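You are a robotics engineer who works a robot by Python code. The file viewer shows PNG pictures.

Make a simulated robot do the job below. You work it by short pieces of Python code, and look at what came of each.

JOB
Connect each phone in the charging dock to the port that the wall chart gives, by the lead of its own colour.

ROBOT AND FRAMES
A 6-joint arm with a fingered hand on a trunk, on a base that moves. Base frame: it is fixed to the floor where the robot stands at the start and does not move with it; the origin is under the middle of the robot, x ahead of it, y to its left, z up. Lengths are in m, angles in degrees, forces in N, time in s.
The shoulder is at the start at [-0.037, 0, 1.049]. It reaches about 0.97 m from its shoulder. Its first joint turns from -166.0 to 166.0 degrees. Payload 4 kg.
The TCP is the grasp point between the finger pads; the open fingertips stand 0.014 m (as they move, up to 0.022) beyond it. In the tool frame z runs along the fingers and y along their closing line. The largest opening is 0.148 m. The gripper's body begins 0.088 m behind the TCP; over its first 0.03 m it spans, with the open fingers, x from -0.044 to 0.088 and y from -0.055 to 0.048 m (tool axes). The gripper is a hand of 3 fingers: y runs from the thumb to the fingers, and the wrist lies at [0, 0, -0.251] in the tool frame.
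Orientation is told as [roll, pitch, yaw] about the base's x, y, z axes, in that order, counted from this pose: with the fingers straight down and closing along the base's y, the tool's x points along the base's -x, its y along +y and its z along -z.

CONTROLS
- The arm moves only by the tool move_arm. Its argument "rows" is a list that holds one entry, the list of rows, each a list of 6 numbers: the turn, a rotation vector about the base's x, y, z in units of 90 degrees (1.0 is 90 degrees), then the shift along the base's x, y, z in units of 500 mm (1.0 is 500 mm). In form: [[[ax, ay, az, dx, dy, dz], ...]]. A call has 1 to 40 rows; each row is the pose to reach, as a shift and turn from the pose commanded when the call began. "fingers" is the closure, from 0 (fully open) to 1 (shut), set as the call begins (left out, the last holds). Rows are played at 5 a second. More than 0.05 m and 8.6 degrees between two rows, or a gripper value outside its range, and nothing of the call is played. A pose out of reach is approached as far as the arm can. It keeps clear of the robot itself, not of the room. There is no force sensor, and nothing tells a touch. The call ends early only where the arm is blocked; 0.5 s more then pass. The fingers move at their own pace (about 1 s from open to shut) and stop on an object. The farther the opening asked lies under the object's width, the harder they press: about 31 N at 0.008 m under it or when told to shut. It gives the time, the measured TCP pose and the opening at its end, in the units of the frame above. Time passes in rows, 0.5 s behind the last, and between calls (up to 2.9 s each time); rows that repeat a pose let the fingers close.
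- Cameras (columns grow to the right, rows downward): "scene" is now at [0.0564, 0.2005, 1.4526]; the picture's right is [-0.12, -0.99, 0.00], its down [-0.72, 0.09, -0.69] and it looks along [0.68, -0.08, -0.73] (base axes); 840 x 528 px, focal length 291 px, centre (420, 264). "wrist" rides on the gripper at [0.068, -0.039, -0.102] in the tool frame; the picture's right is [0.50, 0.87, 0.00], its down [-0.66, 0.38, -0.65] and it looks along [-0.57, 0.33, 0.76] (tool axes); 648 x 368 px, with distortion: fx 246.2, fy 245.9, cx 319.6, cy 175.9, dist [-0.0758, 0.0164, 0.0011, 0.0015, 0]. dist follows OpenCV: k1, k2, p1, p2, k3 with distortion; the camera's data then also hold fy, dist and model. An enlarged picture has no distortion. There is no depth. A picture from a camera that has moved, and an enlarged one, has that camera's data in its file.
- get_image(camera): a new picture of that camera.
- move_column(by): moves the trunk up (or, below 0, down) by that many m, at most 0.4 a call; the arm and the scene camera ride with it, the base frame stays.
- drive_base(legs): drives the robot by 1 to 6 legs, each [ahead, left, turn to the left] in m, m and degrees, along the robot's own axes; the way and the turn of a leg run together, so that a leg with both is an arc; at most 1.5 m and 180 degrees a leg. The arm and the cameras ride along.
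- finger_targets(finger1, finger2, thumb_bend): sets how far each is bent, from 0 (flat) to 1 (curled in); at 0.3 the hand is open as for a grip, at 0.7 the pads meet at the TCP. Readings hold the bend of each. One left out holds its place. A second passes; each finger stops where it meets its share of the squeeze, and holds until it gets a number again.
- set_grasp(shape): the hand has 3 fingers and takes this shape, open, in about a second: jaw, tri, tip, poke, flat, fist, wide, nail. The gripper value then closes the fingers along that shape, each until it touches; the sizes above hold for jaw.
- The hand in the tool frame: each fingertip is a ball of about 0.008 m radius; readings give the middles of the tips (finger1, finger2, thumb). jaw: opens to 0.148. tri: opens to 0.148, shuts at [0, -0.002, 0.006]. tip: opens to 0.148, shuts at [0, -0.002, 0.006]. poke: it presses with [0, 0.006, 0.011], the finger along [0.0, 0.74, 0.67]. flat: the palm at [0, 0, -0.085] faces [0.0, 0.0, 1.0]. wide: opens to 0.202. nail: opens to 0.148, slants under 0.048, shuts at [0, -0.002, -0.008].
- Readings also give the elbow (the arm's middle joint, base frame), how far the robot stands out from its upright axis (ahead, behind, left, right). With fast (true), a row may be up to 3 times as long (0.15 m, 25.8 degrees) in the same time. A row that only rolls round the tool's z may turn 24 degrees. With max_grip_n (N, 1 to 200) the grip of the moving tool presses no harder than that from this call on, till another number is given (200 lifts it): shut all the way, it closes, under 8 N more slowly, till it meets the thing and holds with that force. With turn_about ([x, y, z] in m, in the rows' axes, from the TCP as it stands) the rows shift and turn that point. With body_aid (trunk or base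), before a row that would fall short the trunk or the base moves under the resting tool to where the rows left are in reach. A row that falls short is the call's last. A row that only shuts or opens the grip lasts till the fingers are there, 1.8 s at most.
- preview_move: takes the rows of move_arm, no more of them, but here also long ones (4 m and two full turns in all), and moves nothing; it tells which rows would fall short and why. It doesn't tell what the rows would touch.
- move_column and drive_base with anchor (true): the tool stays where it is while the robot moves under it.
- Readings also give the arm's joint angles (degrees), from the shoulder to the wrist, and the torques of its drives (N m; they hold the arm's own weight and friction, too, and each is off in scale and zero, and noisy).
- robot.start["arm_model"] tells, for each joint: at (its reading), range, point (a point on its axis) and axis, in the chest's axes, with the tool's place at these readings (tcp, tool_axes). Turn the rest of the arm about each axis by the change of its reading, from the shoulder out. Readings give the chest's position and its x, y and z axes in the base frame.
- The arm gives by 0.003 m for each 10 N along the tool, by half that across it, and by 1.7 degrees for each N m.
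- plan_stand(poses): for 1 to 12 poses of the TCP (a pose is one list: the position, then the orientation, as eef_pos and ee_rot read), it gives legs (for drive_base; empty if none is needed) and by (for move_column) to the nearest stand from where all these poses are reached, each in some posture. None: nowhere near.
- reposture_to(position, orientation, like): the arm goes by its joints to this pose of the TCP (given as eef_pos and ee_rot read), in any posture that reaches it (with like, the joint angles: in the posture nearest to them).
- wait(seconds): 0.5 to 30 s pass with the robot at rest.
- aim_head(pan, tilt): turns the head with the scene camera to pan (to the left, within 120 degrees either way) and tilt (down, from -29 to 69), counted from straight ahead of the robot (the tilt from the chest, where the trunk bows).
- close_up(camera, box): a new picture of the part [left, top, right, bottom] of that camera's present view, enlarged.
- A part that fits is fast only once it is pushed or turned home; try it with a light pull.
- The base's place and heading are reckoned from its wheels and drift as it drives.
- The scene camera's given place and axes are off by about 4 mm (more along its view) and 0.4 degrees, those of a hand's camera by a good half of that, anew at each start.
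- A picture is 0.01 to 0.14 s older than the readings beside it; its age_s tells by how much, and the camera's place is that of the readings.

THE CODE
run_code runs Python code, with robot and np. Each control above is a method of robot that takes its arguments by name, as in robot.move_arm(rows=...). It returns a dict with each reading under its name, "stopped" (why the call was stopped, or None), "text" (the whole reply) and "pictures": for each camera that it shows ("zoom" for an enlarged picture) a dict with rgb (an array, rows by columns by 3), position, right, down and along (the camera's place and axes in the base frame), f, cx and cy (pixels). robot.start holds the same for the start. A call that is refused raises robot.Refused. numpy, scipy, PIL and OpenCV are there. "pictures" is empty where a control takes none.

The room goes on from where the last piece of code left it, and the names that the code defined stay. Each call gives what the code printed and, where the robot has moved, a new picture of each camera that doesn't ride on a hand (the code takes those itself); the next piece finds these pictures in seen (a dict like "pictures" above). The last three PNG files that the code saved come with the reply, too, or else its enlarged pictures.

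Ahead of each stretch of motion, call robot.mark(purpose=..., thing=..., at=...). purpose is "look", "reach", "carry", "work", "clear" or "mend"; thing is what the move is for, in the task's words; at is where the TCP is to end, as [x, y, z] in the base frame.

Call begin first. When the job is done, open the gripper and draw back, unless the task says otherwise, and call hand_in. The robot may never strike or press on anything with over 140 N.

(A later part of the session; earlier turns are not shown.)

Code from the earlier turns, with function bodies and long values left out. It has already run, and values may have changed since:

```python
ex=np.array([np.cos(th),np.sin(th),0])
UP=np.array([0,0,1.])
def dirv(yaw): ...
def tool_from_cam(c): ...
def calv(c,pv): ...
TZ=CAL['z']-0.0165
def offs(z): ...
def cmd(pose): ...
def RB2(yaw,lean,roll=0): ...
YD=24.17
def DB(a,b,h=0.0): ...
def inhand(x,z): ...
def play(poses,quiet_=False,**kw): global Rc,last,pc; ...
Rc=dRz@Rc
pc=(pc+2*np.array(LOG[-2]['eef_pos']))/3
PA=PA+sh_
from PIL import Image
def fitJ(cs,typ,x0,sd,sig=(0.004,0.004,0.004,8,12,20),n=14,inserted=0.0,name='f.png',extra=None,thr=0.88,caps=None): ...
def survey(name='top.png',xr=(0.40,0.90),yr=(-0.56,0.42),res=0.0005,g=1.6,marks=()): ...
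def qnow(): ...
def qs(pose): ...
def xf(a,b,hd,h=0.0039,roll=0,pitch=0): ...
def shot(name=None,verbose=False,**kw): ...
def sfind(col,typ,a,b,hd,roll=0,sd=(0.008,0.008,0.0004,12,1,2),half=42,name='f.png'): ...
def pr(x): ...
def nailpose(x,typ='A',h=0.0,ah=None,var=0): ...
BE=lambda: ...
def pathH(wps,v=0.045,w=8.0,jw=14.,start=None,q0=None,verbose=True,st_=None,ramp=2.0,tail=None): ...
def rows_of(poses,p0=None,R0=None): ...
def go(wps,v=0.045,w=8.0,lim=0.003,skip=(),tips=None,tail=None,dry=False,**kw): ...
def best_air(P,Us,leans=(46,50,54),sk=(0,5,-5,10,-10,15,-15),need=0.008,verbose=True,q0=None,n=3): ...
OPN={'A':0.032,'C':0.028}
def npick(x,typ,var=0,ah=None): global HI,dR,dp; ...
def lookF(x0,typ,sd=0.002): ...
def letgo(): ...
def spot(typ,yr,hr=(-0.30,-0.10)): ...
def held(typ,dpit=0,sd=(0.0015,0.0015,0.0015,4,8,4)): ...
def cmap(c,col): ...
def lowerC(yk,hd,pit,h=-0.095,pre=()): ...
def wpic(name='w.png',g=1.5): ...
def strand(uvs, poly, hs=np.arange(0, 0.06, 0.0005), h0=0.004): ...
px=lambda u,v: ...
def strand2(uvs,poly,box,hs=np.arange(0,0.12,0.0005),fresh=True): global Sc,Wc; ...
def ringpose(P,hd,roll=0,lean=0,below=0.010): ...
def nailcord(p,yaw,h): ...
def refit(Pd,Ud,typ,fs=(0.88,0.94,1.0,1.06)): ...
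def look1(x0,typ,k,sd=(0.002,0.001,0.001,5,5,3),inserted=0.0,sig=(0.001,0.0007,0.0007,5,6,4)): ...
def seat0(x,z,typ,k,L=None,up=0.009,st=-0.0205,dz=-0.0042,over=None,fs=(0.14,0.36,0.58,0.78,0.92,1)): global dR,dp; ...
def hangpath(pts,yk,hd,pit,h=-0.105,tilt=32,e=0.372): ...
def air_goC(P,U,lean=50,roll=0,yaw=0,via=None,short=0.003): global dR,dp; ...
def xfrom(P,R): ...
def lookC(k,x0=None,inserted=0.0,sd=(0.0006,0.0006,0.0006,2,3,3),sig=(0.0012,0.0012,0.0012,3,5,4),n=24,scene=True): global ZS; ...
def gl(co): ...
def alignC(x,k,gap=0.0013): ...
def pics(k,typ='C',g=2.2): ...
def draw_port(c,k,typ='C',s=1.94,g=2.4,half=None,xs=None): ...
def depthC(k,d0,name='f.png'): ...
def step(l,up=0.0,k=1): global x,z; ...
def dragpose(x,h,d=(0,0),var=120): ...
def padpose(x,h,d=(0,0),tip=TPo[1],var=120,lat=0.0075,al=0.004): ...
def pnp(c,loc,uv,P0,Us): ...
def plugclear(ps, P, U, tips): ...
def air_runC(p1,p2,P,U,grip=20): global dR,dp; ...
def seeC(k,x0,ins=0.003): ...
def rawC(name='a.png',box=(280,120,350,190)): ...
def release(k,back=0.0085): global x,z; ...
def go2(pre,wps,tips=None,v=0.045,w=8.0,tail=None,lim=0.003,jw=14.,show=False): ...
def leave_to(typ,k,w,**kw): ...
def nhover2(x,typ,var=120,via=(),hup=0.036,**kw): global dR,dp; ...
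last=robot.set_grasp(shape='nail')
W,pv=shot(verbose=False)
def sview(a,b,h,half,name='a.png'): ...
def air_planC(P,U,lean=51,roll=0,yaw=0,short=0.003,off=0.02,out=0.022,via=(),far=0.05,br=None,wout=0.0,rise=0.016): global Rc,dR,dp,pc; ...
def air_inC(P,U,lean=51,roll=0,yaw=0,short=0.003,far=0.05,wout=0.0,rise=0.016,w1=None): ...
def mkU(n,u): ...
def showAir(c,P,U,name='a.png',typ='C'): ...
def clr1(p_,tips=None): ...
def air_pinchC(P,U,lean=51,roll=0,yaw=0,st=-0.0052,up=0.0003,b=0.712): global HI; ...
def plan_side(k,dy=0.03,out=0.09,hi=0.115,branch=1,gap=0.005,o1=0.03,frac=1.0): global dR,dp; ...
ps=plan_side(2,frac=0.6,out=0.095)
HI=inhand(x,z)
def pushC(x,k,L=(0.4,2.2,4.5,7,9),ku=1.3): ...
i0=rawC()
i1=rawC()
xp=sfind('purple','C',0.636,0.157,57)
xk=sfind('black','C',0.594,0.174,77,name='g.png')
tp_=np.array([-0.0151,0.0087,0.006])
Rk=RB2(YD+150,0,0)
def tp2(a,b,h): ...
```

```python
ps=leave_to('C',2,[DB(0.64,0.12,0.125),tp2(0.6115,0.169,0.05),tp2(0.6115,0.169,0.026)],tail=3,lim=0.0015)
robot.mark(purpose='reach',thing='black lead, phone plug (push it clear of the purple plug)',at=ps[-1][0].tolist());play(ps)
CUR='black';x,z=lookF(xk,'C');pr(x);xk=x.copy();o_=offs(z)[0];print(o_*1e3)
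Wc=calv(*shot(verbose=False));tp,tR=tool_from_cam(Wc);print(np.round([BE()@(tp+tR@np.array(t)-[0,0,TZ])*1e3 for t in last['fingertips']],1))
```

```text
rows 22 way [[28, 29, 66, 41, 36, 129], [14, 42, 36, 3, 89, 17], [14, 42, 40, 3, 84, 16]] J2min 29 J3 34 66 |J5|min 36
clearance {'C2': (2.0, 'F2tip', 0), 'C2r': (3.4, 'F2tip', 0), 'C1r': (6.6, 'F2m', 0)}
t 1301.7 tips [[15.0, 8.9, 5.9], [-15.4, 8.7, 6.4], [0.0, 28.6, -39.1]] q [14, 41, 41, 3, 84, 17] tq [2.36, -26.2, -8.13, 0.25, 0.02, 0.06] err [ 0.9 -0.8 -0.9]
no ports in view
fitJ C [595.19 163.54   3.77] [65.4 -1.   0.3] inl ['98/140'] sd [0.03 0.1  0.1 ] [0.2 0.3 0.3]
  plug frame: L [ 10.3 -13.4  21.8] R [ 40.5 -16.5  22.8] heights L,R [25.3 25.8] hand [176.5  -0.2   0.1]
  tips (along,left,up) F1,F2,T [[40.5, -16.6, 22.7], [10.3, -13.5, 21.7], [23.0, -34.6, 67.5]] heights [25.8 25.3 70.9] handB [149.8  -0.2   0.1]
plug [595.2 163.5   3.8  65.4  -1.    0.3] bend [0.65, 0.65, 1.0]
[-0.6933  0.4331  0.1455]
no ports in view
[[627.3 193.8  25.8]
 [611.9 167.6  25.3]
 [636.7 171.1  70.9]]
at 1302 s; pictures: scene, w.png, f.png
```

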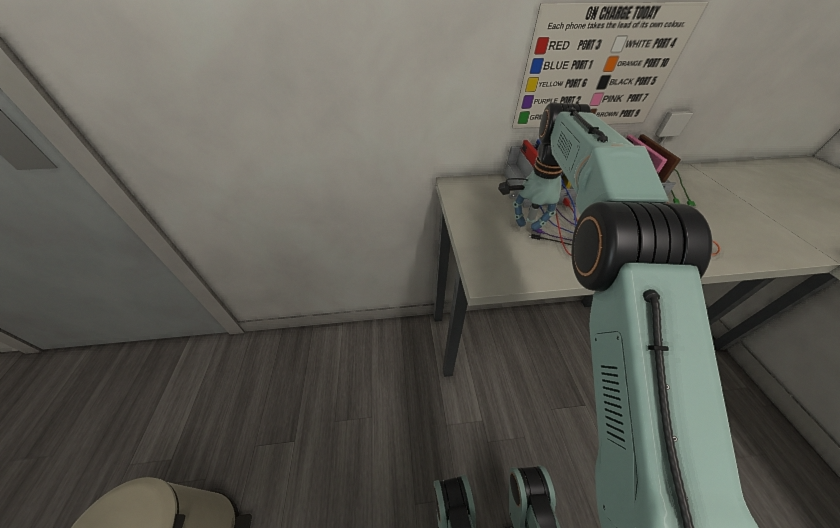

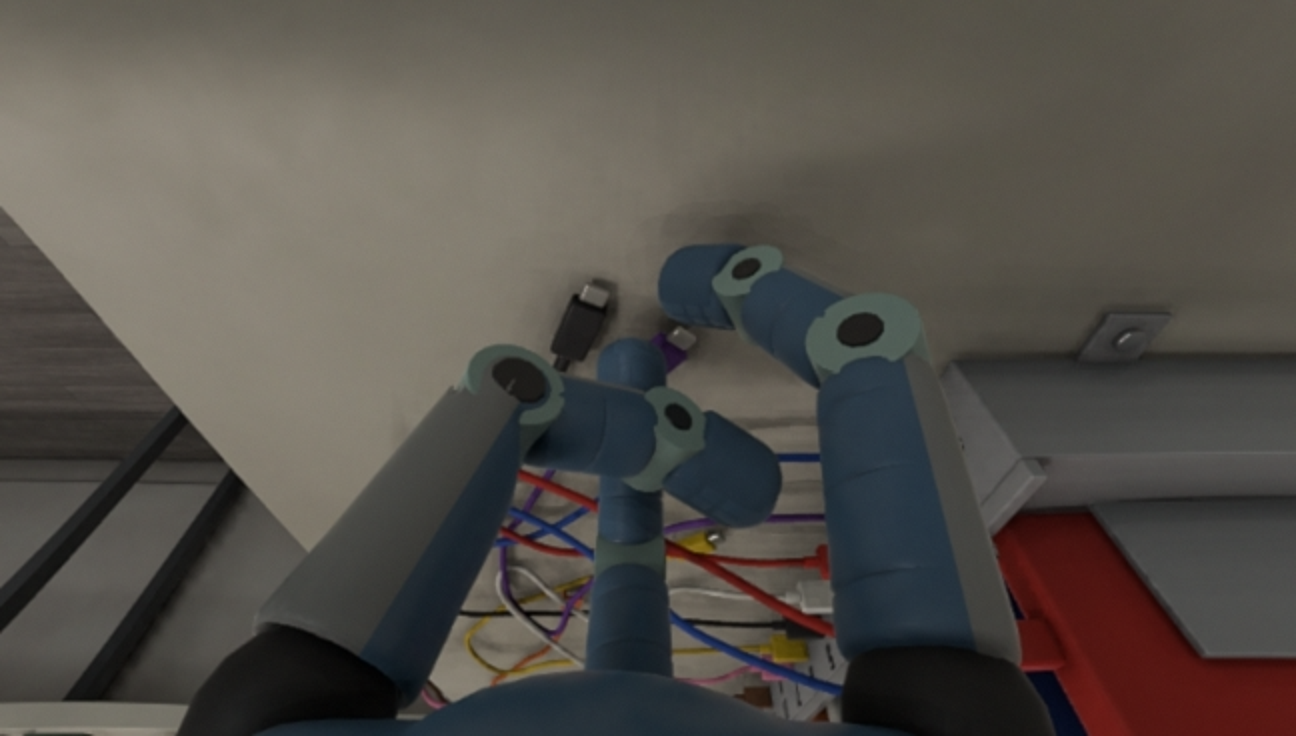

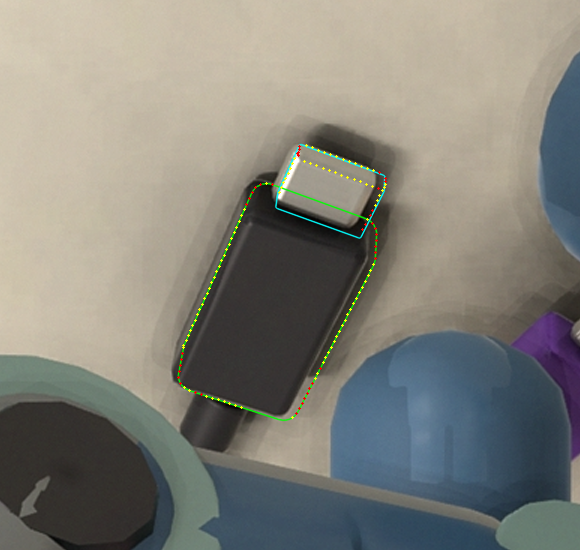

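```python
H=0.0112
pts=[(0.6135,0.166,0.018),(0.6135,0.166,H+0.0005),(0.609,0.165,H),(0.598,0.161,H),(0.584,0.156,H),(0.570,0.152,H),(0.556,0.149,H),(0.545,0.148,H),(0.541,0.148,H),(0.545,0.149,0.016),(0.56,0.150,0.03),(0.59,0.149,0.034),(0.62,0.146,0.032),(0.634,0.143,0.026)]
ps=[tp2(*p) for p in pts]
robot.mark(purpose='work',thing='black lead, phone plug (push it clear of the purple plug)',at=tp2(*pts[8])[0].tolist());play(ps)
CUR='purple';W,pv=shot(verbose=False);Image.fromarray(W['rgb']).resize((1296,736),Image.BICUBIC).save('w.png')
im=survey('top2.png',xr=(0.48,0.70),yr=(0.04,0.26),res=0.00025)
```

```text
t 1305.2 tips [[15.0, 8.9, 5.9], [-15.4, 8.7, 6.4], [0.0, 28.6, -39.1]] q [16, 54, 16, 3, 96, 16] tq [2.7, -28.77, -7.18, 0.17, 0.02, 0.08] err [-5.4 -1.   1.7]
t: 1305.2
eef_pos: [0.4896, 0.4264, 0.8327]
ee_rot: [0.2, -0.2, -93.6]
opening: 0.0358
shape: fingers
bend: [0.65, 0.65, 1.0]
fingertips: [[0.015, 0.0089, 0.0059], [-0.0154, 0.0087, 0.0064], [0.0, 0.0286, -0.0391]]
joint angles: [15.5, 53.9, 0.0, 16.3, 3.4, 96.5, 15.7]
joint torques: [2.7, -28.77, -0.34, -7.18, 0.17, 0.02, 0.08]
elbow: [0.1598, 0.3548, 1.0054]
out of reach, approached as far as the arm can: row 14 (row 14: the arm is stretched; short by 0.005 m and 0.0 degrees)
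joints allow a turn about the tool's z of: [150.0, -180.0]
trunk travel left (down, up): [-0.05, 0.267]
robot x, y, heading: [-0.1732, 0.2825, 26.8]
stands out: [0.713, 0.314, 0.343, 0.26]
chest position: [-0.2187, 0.2602, 0.9021]
chest axes: [[0.8669, 0.4389, -0.2361], [-0.4517, 0.8922, 0.0], [0.2107, 0.1067, 0.9717]]
head pan, tilt: [-6.8, 46.6]
Traceback (most recent call last):
  File "code699", line 4, in <module>
    robot.mark(purpose='work',thing='black lead, phone plug (push it clear of the purple plug)',at=tp2(*pts[8])[0].tolist());play(ps)
                                                                                                                             ~~~~^^^^
  File "code101", line 17, in play
    print(r['text']);pc,Rc=np.array(r['eef_pos']),Rof(r);raise RuntimeError('move fell short')
                                                         ^^^^^^^^^^^^^^^^^^^^^^^^^^^^^^^^^^^^^
RuntimeError: move fell short
at 1305 s; pictures: scene
```

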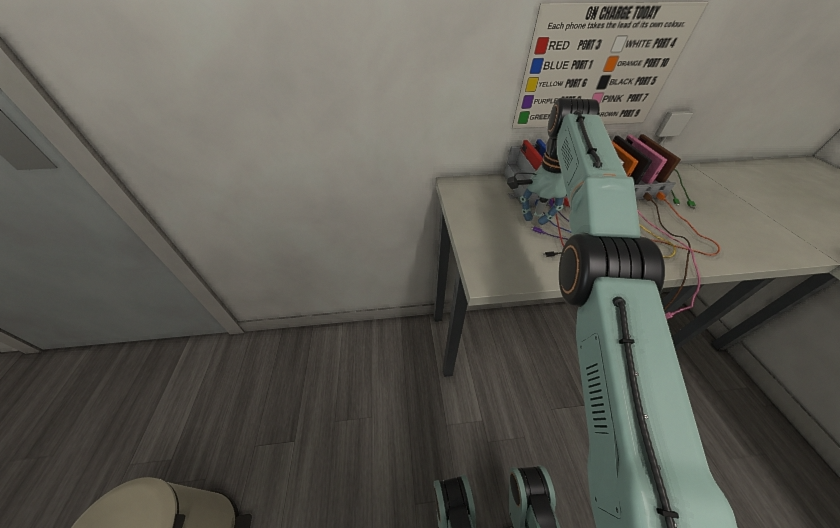

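```python
CUR='purple';W,pv=shot(verbose=False);Image.fromarray(W['rgb']).resize((1296,736),Image.BICUBIC).save('w.png')
im=survey('top2.png',xr=(0.48,0.70),yr=(0.04,0.26),res=0.00025)
x,z=lookF(xp,'C');pr(x);xp=x.copy()
Rk=RB2(YD+150,-6,0);print(qs(tp2(0.636,0.143,0.02)),qs(tp2(0.636,0.143,0.011)))
for hd in (50,60,75): print(hd,qs(nailpose(xf(0.619,0.152,hd),'C',h=0.02,var=120)),qs(nailpose(xf(0.60,0.155,hd),'C',h=0.035,var=120)))
```

```text
no ports in view
no ports in view
fitJ C [619.54 150.71   3.45] [51.8  2.1  0.2] inl ['111/165'] sd [0.04 0.08 0.1 ] [0.2 0.3 0.3]
  plug frame: L [  1.3 -12.1  22.6] R [31.4 -8.1 21.9] heights L,R [26.  26.4] hand [176.5  -0.1   0.1]
  tips (along,left,up) F1,F2,T [[31.4, -8.1, 21.9], [1.3, -12.2, 22.5], [21.1, -29.6, 67.3]] heights [26.4 26.  71.5] handB [149.9  -0.1   0.1]
plug [619.5 150.7   3.4  51.8   2.1   0.2] bend [0.65, 0.65, 1.0]
[[15, 43, 39, 2, 79, 16]] [[15, 43, 41, 2, 77, 16]]
50 [[16, 49, 28, 4, 90, -5]] [[16, 42, 40, 4, 85, -6]]
60 [[16, 49, 29, 4, 89, -15]] [[16, 42, 41, 4, 85, -16]]
75 [[16, 48, 31, 4, 88, -30]] [[16, 41, 42, 4, 84, -31]]
at 1305 s; pictures: top2.png, w.png, f.png
```

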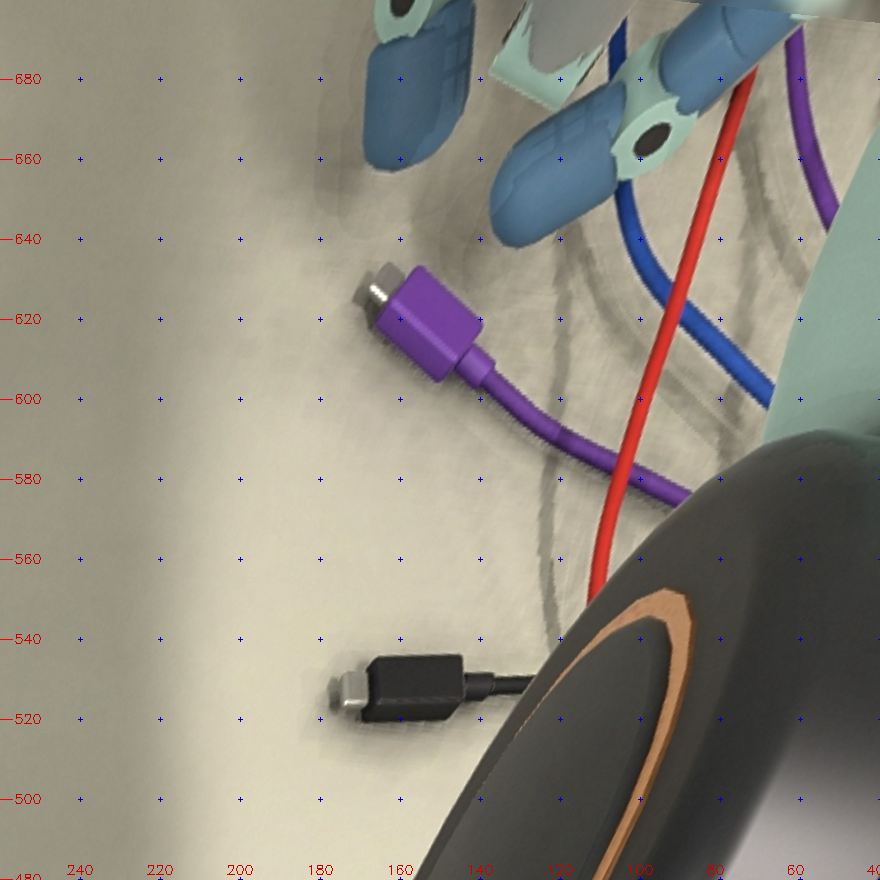

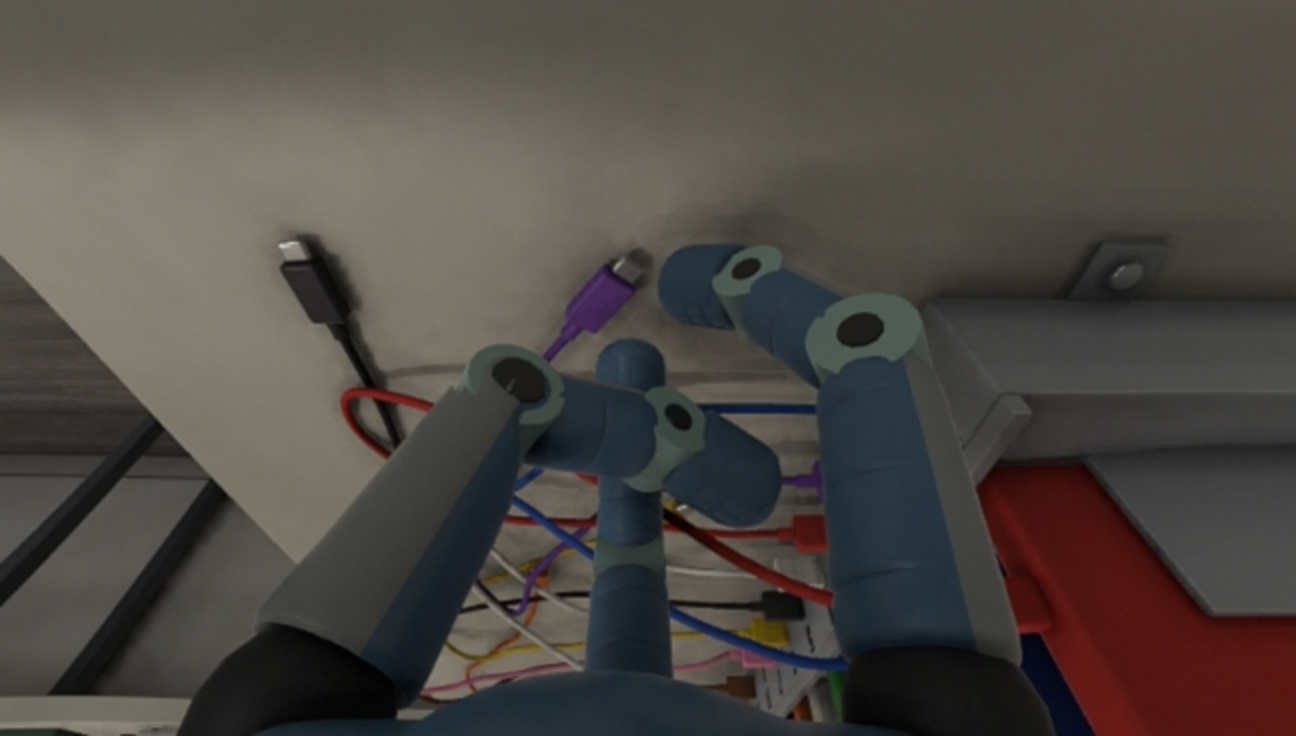

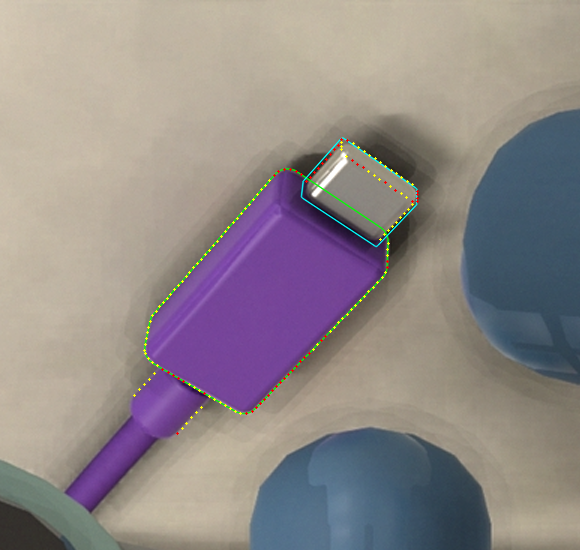

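```python
pts=[(0.635,0.1425,0.021),(0.635,0.143,H+0.0005),(0.631,0.1465,H),(0.622,0.152,H),(0.613,0.156,H),(0.608,0.157,H),(0.611,0.157,0.016),(0.612,0.16,0.03),(0.606,0.175,0.055)]
ps=[tp2(*p) for p in pts];assert 'every row' in robot.preview_move(rows=[rows_of(ps)])['text']
robot.mark(purpose='work',thing='purple lead, phone plug (turn it clear of the blue cord)',at=tp2(*pts[5])[0].tolist());play(ps)
xp=sfind('purple','C',0.596,0.158,80)
W,pv=shot(verbose=False);Image.fromarray(W['rgb']).resize((1296,736),Image.BICUBIC).save('w.png')
```

```text
t 1307.5 tips [[15.0, 8.9, 5.9], [-15.4, 8.7, 6.4], [0.0, 28.6, -39.1]] q [13, 33, 52, 1, 75, 17] tq [2.11, -24.81, -8.21, 0.19, -0.01, 0.06] err [ 1.7  0.3 -1. ]
fit C [0.462  0.4128 0.8021] [92.9  3.  -2.8] inl 96/126 sc 60 sd [0.38 0.1  0.3 ] [1.1 0.9 1. ] | others [(60, -3), (58, -3)]
purple C [598.  161.7   2.9  66.2   3.   -2.8]
no ports in view
at 1308 s; pictures: scene, f.png, w.png
```

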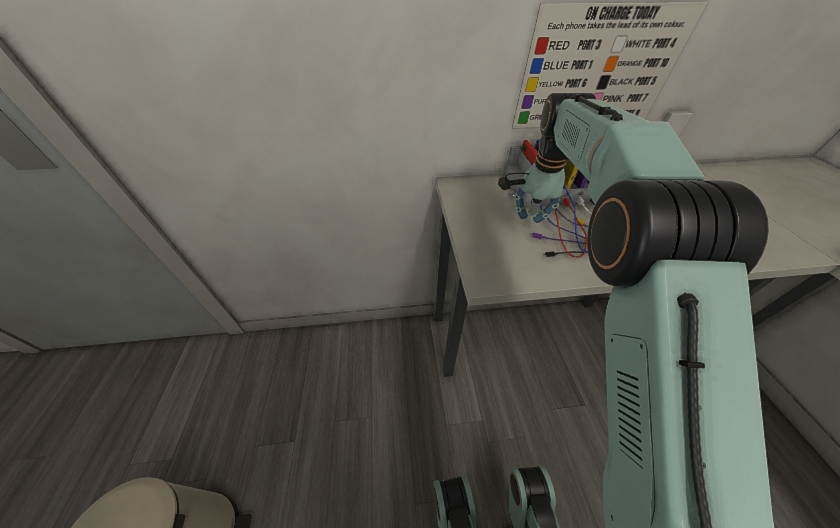

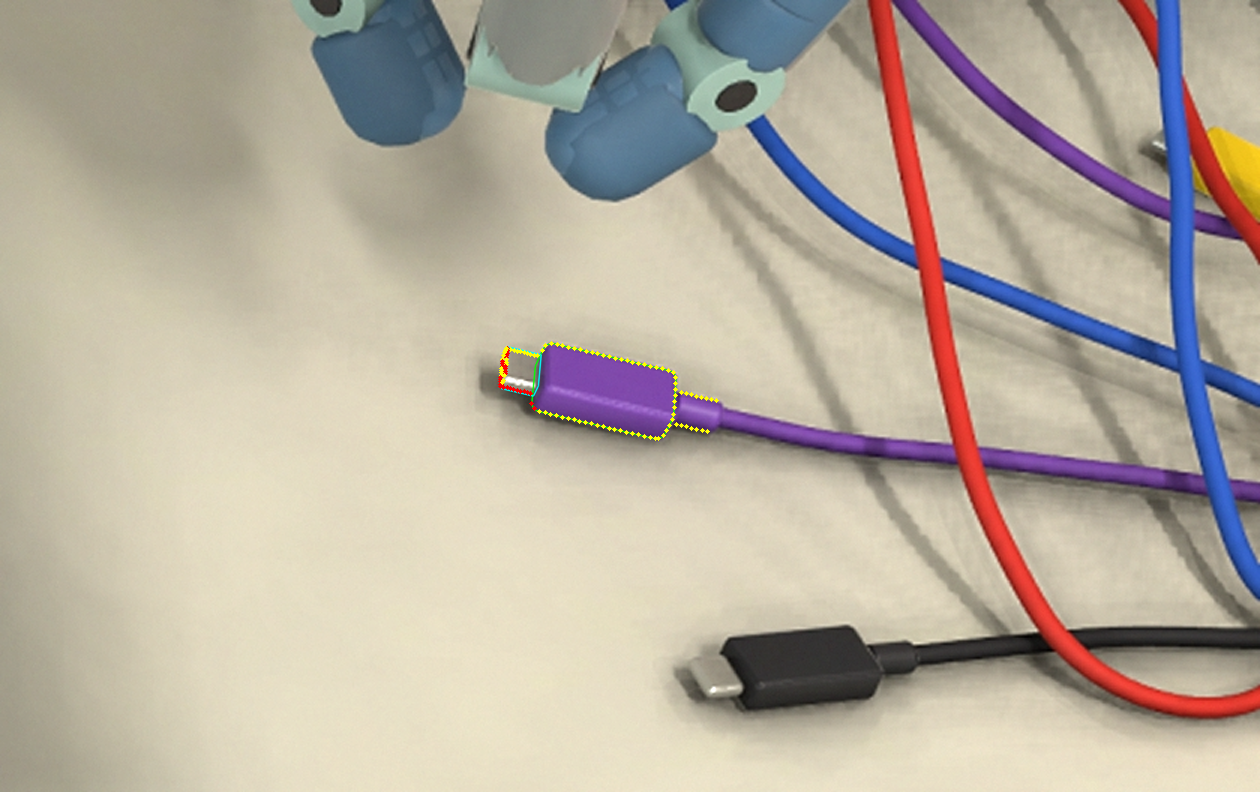

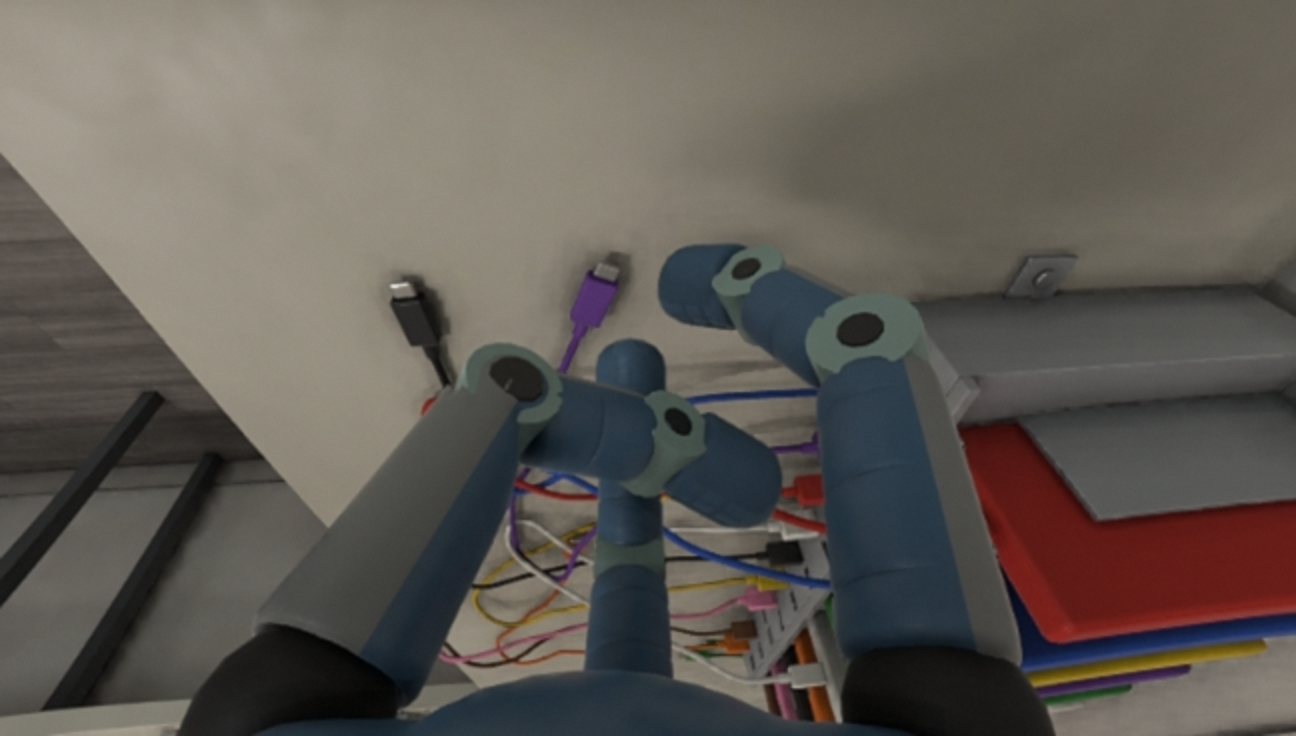

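```python
dp,dR=np.array([0,0,0.0003]),np.eye(3);P_,R_=nailpose(xp,'C',h=0.055,var=120)
robot.mark(purpose='reach',thing='purple lead, phone plug',at=nailpose(xp,'C',h=0.0,var=120)[0].tolist())
go([(DB(0.595,0.222,0.058),R_)]);last=robot.set_grasp(shape='nail')
def nhover3(x,typ,path,var=120,**kw):
    # path: TCP places (a,b,h) passed while the fingers close to the pick width
    global dp,dR
    dp,dR=np.array([0,0,0.0003]),np.eye(3);tg=cmd(nailpose(x,typ,h=0.019,var=var));ps=[(DB(*p),tg[1]) for p in path]+[cmd(nailpose(x,typ,h=0.032,var=var)),cmd(nailpose(x,typ,h=0.023,var=var)),tg]
    assert 'every row' in robot.preview_move(rows=[rows_of(ps)])['text']
    play(ps,fingers=1-OPN[typ]/0.148,max_grip_n=200)
    x,z=lookF(x,typ);pr(x);dp,dR=offs(z);return x,z
x,z=nhover3(xp,'C',[(0.595,0.221,0.057),(0.596,0.217,0.055),(0.597,0.208,0.052),(0.599,0.195,0.048),(0.601,0.18,0.042)]);print(dp*1e3,last['opening'])
```

```text
rows 7 way [[13, 33, 53, 1, 75, 18], [11, 35, 49, 3, 83, -17]] J2min 33 J3 49 53 |J5|min 75
clearance all > 12 mm
t 1309.4 tips [[15.0, 8.9, 5.9], [-15.4, 8.7, 6.4], [0.0, 28.6, -39.1]] q [11, 36, 48, 3, 83, -17] tq [1.84, -25.21, -7.55, 0.11, 0.08, 0.07] err [ 1.6  0.3 -1.6]
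t 1312.7 tips [[19.6, 10.9, -8.1], [-18.8, 10.8, -8.2], [-0.6, -28.6, -7.9]] q [16, 40, 45, 4, 81, -22] tq [2.23, -26.88, -7.13, 0.07, -0.02, 0.14] err [ 0.  -0.2 -0. ]
no ports in view
fitJ C [597.25 160.42   3.71] [66.4  0.6 -0.3] inl ['129/157'] sd [0.06 0.05 0.09] [0.2 0.4 0.3]
  plug frame: L [  0.1 -19.2  23.2] R [33.4 -0.1 23. ] heights L,R [27.  27.1] hand [-147.     0.2   -0.3]
  tips (along,left,up) F1,F2,T [[33.4, 0.0, 23.0], [0.1, -19.1, 23.3], [-3.8, 24.1, 23.2]] heights [27.1 27.  26.9] handB [-173.7    0.2   -0.3]
plug [597.3 160.4   3.7  66.4   0.6  -0.3] bend [0.67, 0.67, 0.48]
[-0.0466 -0.716   0.3691] 0.0421
at 1313 s; pictures: scene, w.png, f.png
```

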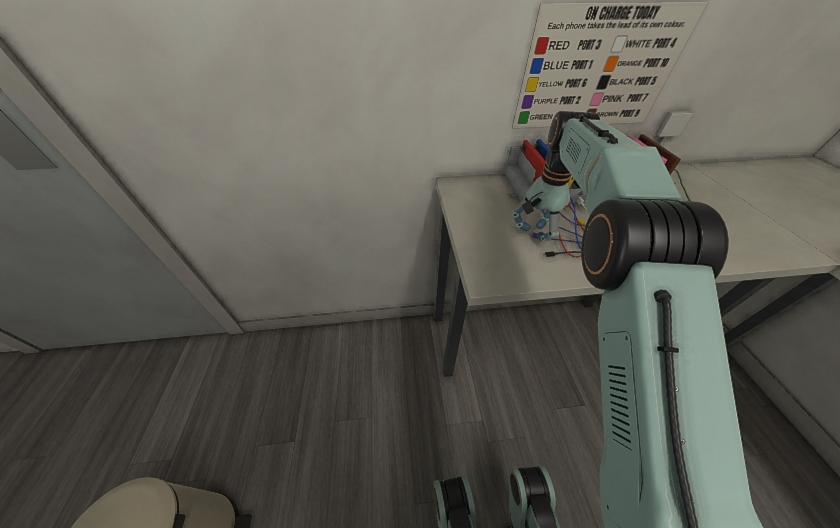

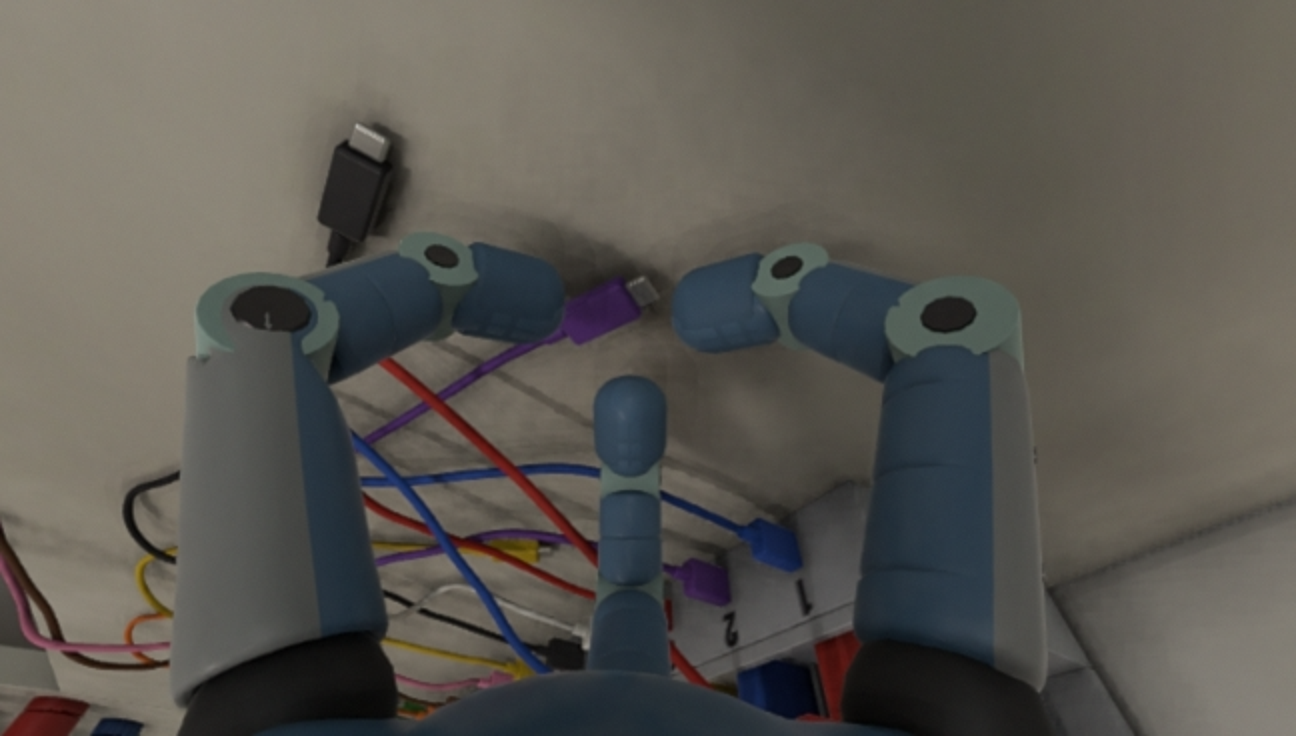

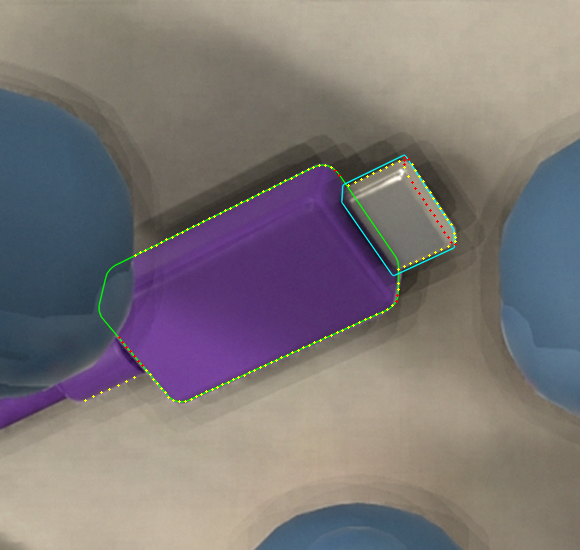

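```python
dp[2]=min(dp[2],-0.0002);x,z=npick(x,'C',var=120);pit=float(np.clip(x[4],-12,-4));yk=0.035
ps=hangpath([(0.565,0.195,90,0.026,3),(0.50,0.185,115,0.028,5),(0.435,0.14,140,0.03,6),(0.39,0.08,155,0.034,6)],yk,160,pit,h=-0.11)
for i,(p_,R_) in enumerate(ps): 
    c=p_+R_@HI[0];print(i,np.round(BE()@(c-[0,0,TZ])*1e3),round(np.linalg.norm(c-PA[1])*1e3),np.round(pathH.q[i]))
```

```text
t 1313.9 tips [[17.2, 10.7, -8.9], [-16.6, 9.9, -8.0], [0.7, -20.8, -8.1]] q [16, 41, 48, 4, 78, -22] tq [1.86, -25.86, -6.76, 0.19, 0.03, 0.13] err [ 0.2 -0.7 -0.2]
t 1314.6 tips [[13.1, 7.3, -7.3], [-12.9, 8.2, -7.7], [0.5, -14.8, -8.0]] q [16, 40, 48, 4, 78, -22] tq [1.99, -24.79, -6.96, 0.14, 0.16, 0.12] err [ 0.2 -0.5  0.3]
t 1316.0 tips [[11.6, 7.6, -9.3], [-11.5, 6.6, -8.7], [0.3, -13.3, -8.7]] q [16, 40, 46, 4, 81, -22] tq [2.53, -26.9, -7.28, 0.12, -0.02, 0.09] err [1.8 0.8 0.5]
no ports in view
fitJ C [598.13 156.82  20.81] [66.2  4.5 -5.8] inl ['49/51'] sd [0.52 0.56 0.68] [1.9 2.7 2.3]
  plug frame: L [ 6.1 -9.6  4.6] R [26.6  1.1  4.8] heights L,R [26.8 27.5] hand [-147.2    0.1   -0.3]
  tips (along,left,up) F1,F2,T [[26.6, 1.6, 4.6], [6.1, -9.1, 5.5], [6.4, 14.0, 5.6]] heights [27.5 26.8 26.9] handB [-173.8    0.1   -0.3]
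plug [598.1 156.8  20.8  66.2   4.5  -5.8] bend [0.72, 0.72, 0.6]
rows 24 way [[16, 40, 47, 3, 80, -22], [10, 33, 58, -4, 80, -39], [13, 20, 81, -4, 67, -66], [21, 11, 96, -2, 59, -99], [31, 9, 102, 1, 55, -126], [39, 20, 135, -24, -31, -107]] J2min 4 J3 47 135 |J5|min 2
clearance all > 12 mm
0 [596. 159.  23.] 157 [ 15.  39.  47.   3.  80. -23.]
1 [591. 170.  25.] 167 [ 13.  38.  49.   0.  80. -25.]
2 [583. 180.  26.] 179 [ 12.  37.  52.  -2.  80. -30.]
3 [573. 189.  28.] 193 [ 10.  35.  55.  -4.  80. -35.]
4 [560. 195.  28.] 207 [ 10.  33.  59.  -4.  80. -41.]
5 [543. 196.  29.] 222 [ 10.  29.  66.  -4.  77. -48.]
6 [524. 192.  29.] 236 [ 11.  25.  73.  -4.  72. -55.]
7 [505. 186.  30.] 249 [ 12.  21.  80.  -4.  68. -63.]
8 [488. 179.  30.] 261 [ 14.  18.  85.  -4.  66. -71.]
9 [470. 168.  31.] 274 [ 15.  16.  89.  -4.  63. -80.]
10 [452. 155.  31.] 287 [ 18.  13.  93.  -3.  61. -89.]
11 [434. 138.  32.] 301 [ 21.  11.  96.  -2.  59. -99.]
12 [419. 121.  33.] 312 [  24.   10.   99.   -1.   57. -110.]
13 [403. 100.  34.] 325 [  28.    9.  100.    0.   56. -121.]
14 [387.  74.  37.] 341 [  31.    8.  102.    1.   54. -126.]
15 [371.  45.  39.] 358 [  35.    7.  104.    1.   51. -126.]
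16 [359.  25.  42.] 372 [  37.    5.  109.   -1.   43. -125.]
17 [358.  26.  16.] 372 [  36.    5.  115.   -4.   32. -124.]
18 [358.  27. -15.] 373 [  35.    6.  120.   -7.   22. -123.]
19 [358.  29. -43.] 376 [  35.    8.  126.  -11.    9. -120.]
20 [362.  31. -68.] 377 [  36.   11.  131.  -15.   -5. -116.]
21 [367.  33. -90.] 378 [  37.   15.  134.  -20.  -18. -112.]
22 [ 370.   33. -104.] 379 [  39.   19.  135.  -23.  -28. -108.]
23 [ 371.   34. -108.] 379 [  39.   20.  135.  -24.  -31. -107.]
at 1316 s; pictures: scene, w.png, f.png
```

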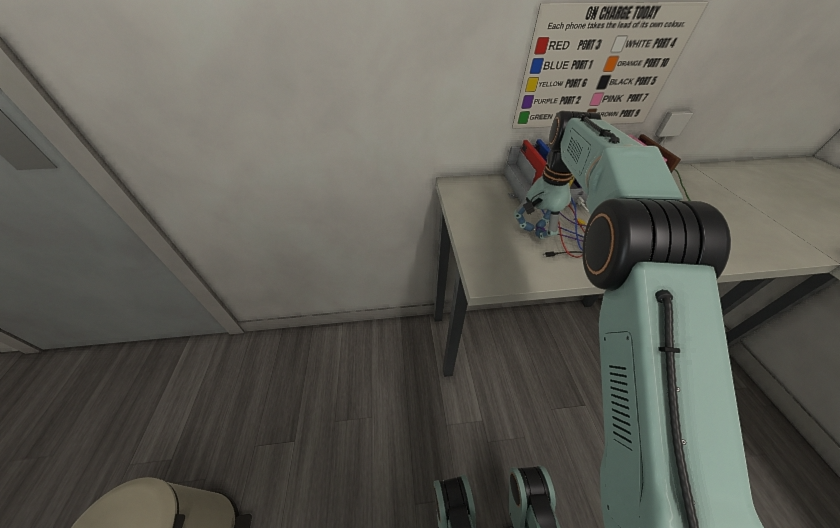

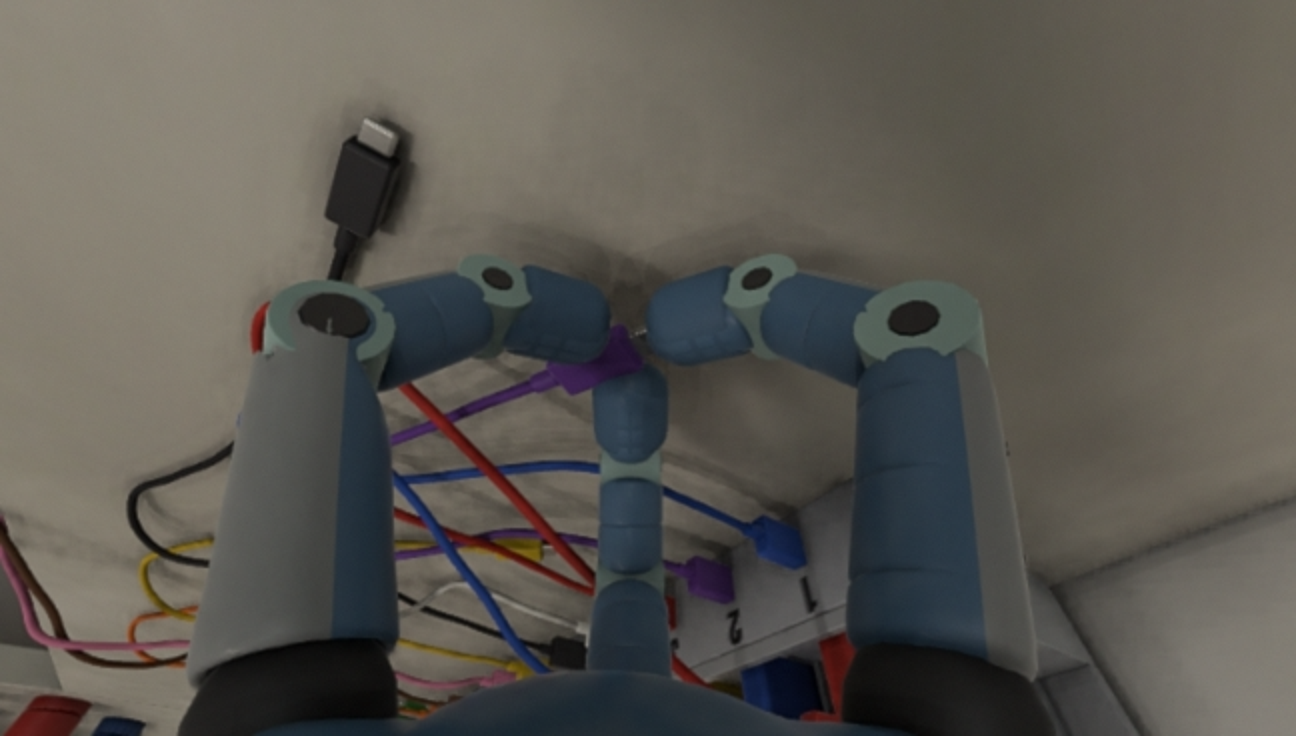

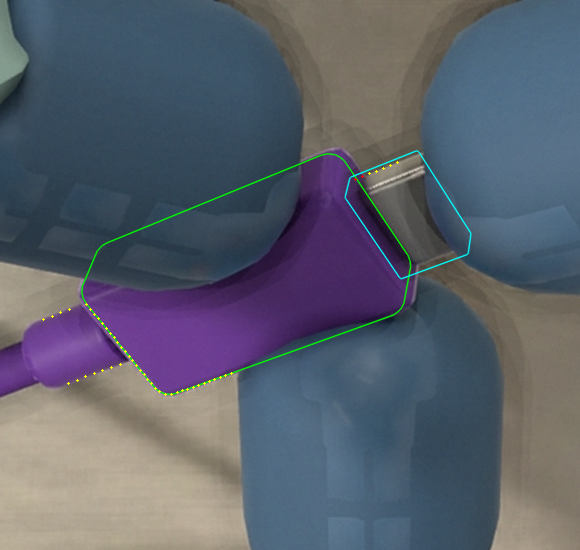

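```python
x0_=x.copy();x0_[4]=-1;x0_[5]=0;x0_[:3]+=dirv(x[3])*0.001+UP*0.0015
x=fitJ([z],'C',x0_,(0.0007,0.0007,0.0007,1.5,2,1.5),sig=(0.002,0.002,0.0015,3,3,2),n=25);pr(x);HI=inhand(x,z);pit=float(np.clip(x[4],-12,0))
ps=hangpath([(0.565,0.195,90,0.024,3),(0.50,0.185,115,0.026,4),(0.435,0.14,140,0.028,4),(0.39,0.08,155,0.034,4)],yk,160,pit,h=-0.11)
n_=[i for i,(p_,R_) in enumerate(ps) if (p_+R_@HI[0])@ex<0.39][0]
robot.mark(purpose='carry',thing='purple lead, phone plug (hang it over the edge to grip it by its faces)',at=ps[-1][0].tolist())
play(ps[:n_+1])
W,pv=shot(verbose=False);Image.fromarray(W['rgb']).resize((1296,736),Image.BICUBIC).save('w.png');sview(0.57,0.05,0.02,70)
```

```text
fitJ C [597.93 157.76  21.59] [64.1  1.5 -2.4] inl ['50/51'] sd [0.39 0.29 0.53] [0.7 1.  1.1]
  plug frame: L [ 5.4 -9.7  4.7] R [25.5  1.7  5.3] heights L,R [26.8 27.5] hand [-147.2    0.1   -0.3]
plug [597.9 157.8  21.6  64.1   1.5  -2.4] bend [0.72, 0.72, 0.6]
rows 25 way [[16, 40, 47, 3, 80, -22], [13, 32, 61, 4, 76, -46], [16, 21, 80, 4, 69, -74], [23, 14, 93, 4, 64, -106], [32, 12, 97, 5, 62, -131], [41, 19, 131, -48, -21, -88]] J2min 8 J3 47 131 |J5|min 1
clearance all > 12 mm
t 1319.5 tips [[11.6, 7.6, -9.3], [-11.5, 6.6, -8.7], [0.3, -13.3, -8.7]] q [32, 12, 96, 4, 62, -131] tq [2.62, -16.94, -7.52, 0.0, 0.1, 0.17] err [0.6 0.3 0.7]
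no ports in view
at 1319 s; pictures: scene, f.png, w.png, a.png
```

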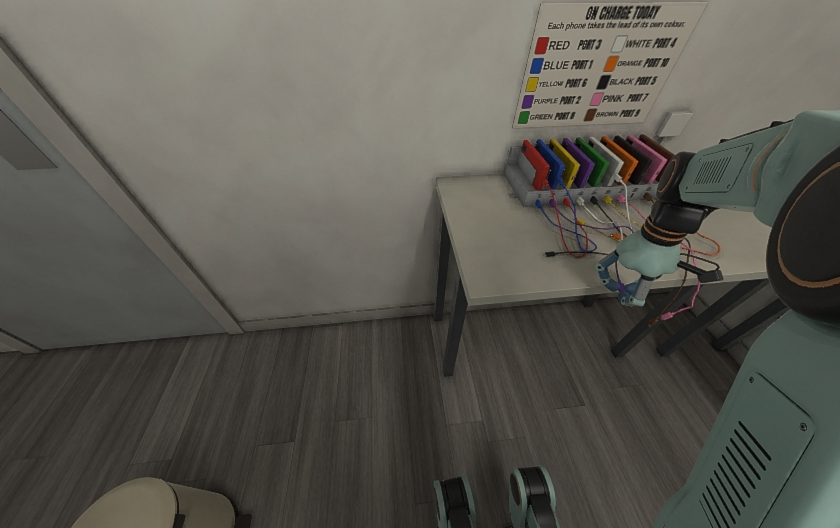

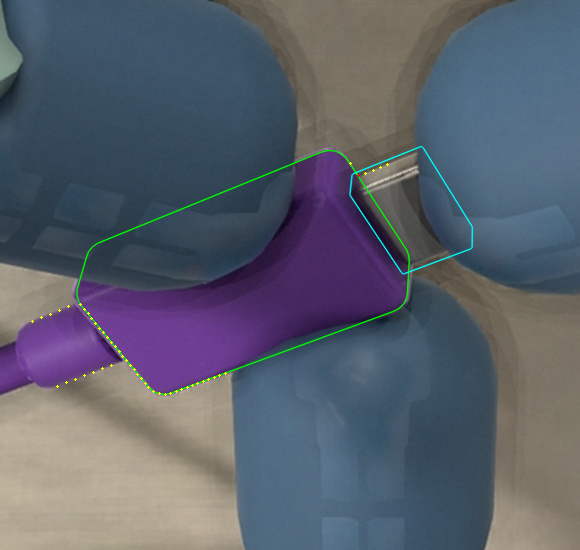

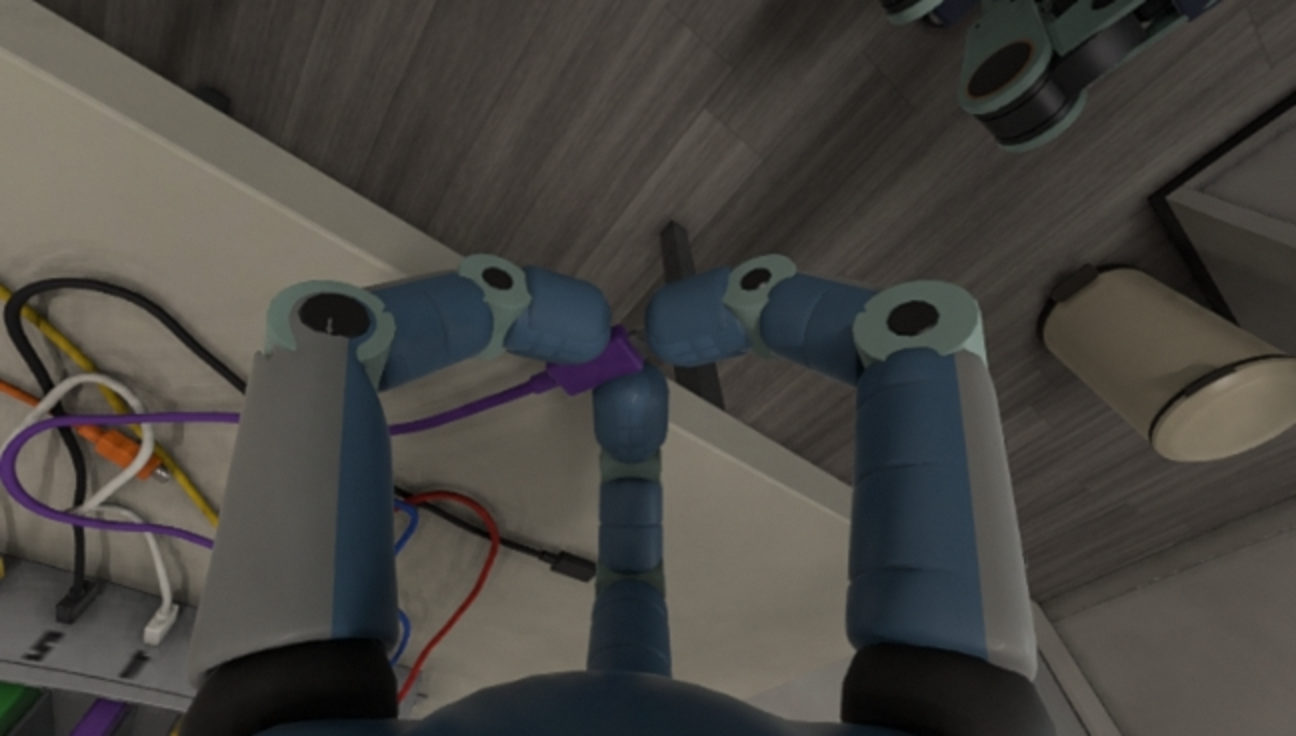

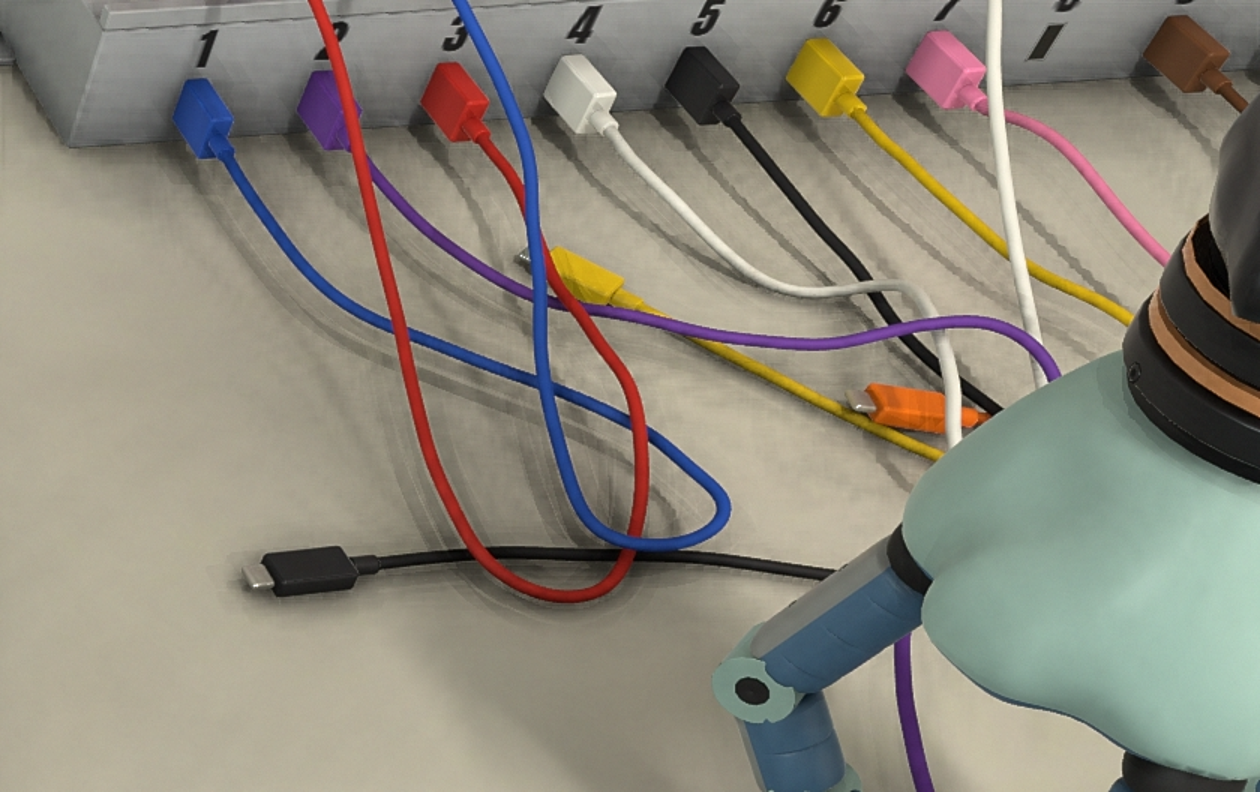

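```python
play(ps[n_+1:]+[(ps[-1][0]-UP*0.008,ps[-1][1])]);letgo()
sview(0.52,0.03,0.0,110)
Pd,Ud=spot('C',(yk-.06,yk+.06),hr=(-0.17,-0.07));Pd,Ud=refit(Pd,Ud,'C')
o_=best_air(Pd,[Ud,Ud@np.diag([1,-1,-1])]);print(np.round(qnow()))
```

```text
t 1322.1 tips [[11.0, 5.8, -8.9], [-11.5, 6.6, -8.7], [0.3, -13.3, -8.7]] q [40, 20, 130, -45, -22, -91] tq [2.65, -15.82, -4.22, 0.28, -0.32, 0.07] err [ 1.  -0.9  0. ]
t 1323.6 tips [[28.0, 17.7, -7.1], [-27.9, 16.9, -7.4], [0.0, -33.0, -6.8]] q [40, 20, 130, -45, -22, -91] tq [3.11, -16.81, -3.69, 0.26, -0.33, 0.13] err [ 1.2 -0.9 -0.4]
no ports in view
blob 288 131 5.0629 [ 402.   15. -153.]
99 144 190 [ 399.3   14.  -142.7] nose [-0.1   0.09 -0.99] up [ 0.99  0.11 -0.09]
92 142 193 [ 396.7   13.5 -140.9] nose [-0.1   0.09 -0.99] up [-1.   -0.03  0.09]
78 125 180 [ 421.9   15.3 -158.1] nose [-0.14  0.09 -0.99] up [-0.98 -0.17  0.12]
76 124 180 [ 421.8   15.3 -158. ] nose [-0.13  0.09 -0.99] up [-0.98 -0.17  0.12]
no ports in view
[74, 74, 71, 44]
fitJ C [ 397.65   13.94 -141.92] [-26.7  -0.1  89.7] inl ['89/101'] sd [0.74 0.14 1.28] [0.2 1.8 0.5]
  plug frame: L [-22.2  10.   48.2] R [ 5.8 57.4 38.4] heights L,R [-131.7  -84.4] hand [111.    4.9 -58.2]
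air [ 397.9   14.1 -141.7] nose [-0.08  0.09 -0.99] up [-0.99 -0.14  0.07] tips [[5.8, -38.4, 57.4], [-22.2, -48.2, 10.0], [-29.3, 2.3, 35.8]] hand [110.7   5.2 -58.4]
  side 0 lean 50 roll 0 yaw 0 clear 30.0  [[51, 32, 112, 82, 43, -126], [51, 32, 112, -98, -43, 54]]
  side 1 lean 50 roll 0 yaw 0 clear -52.0 body [[27, 63, 39, -15, 105, 144]]
[ 40.  20. 130. -45. -22. -91.]
at 1325 s; pictures: scene, a.png, w.png, f.png
```

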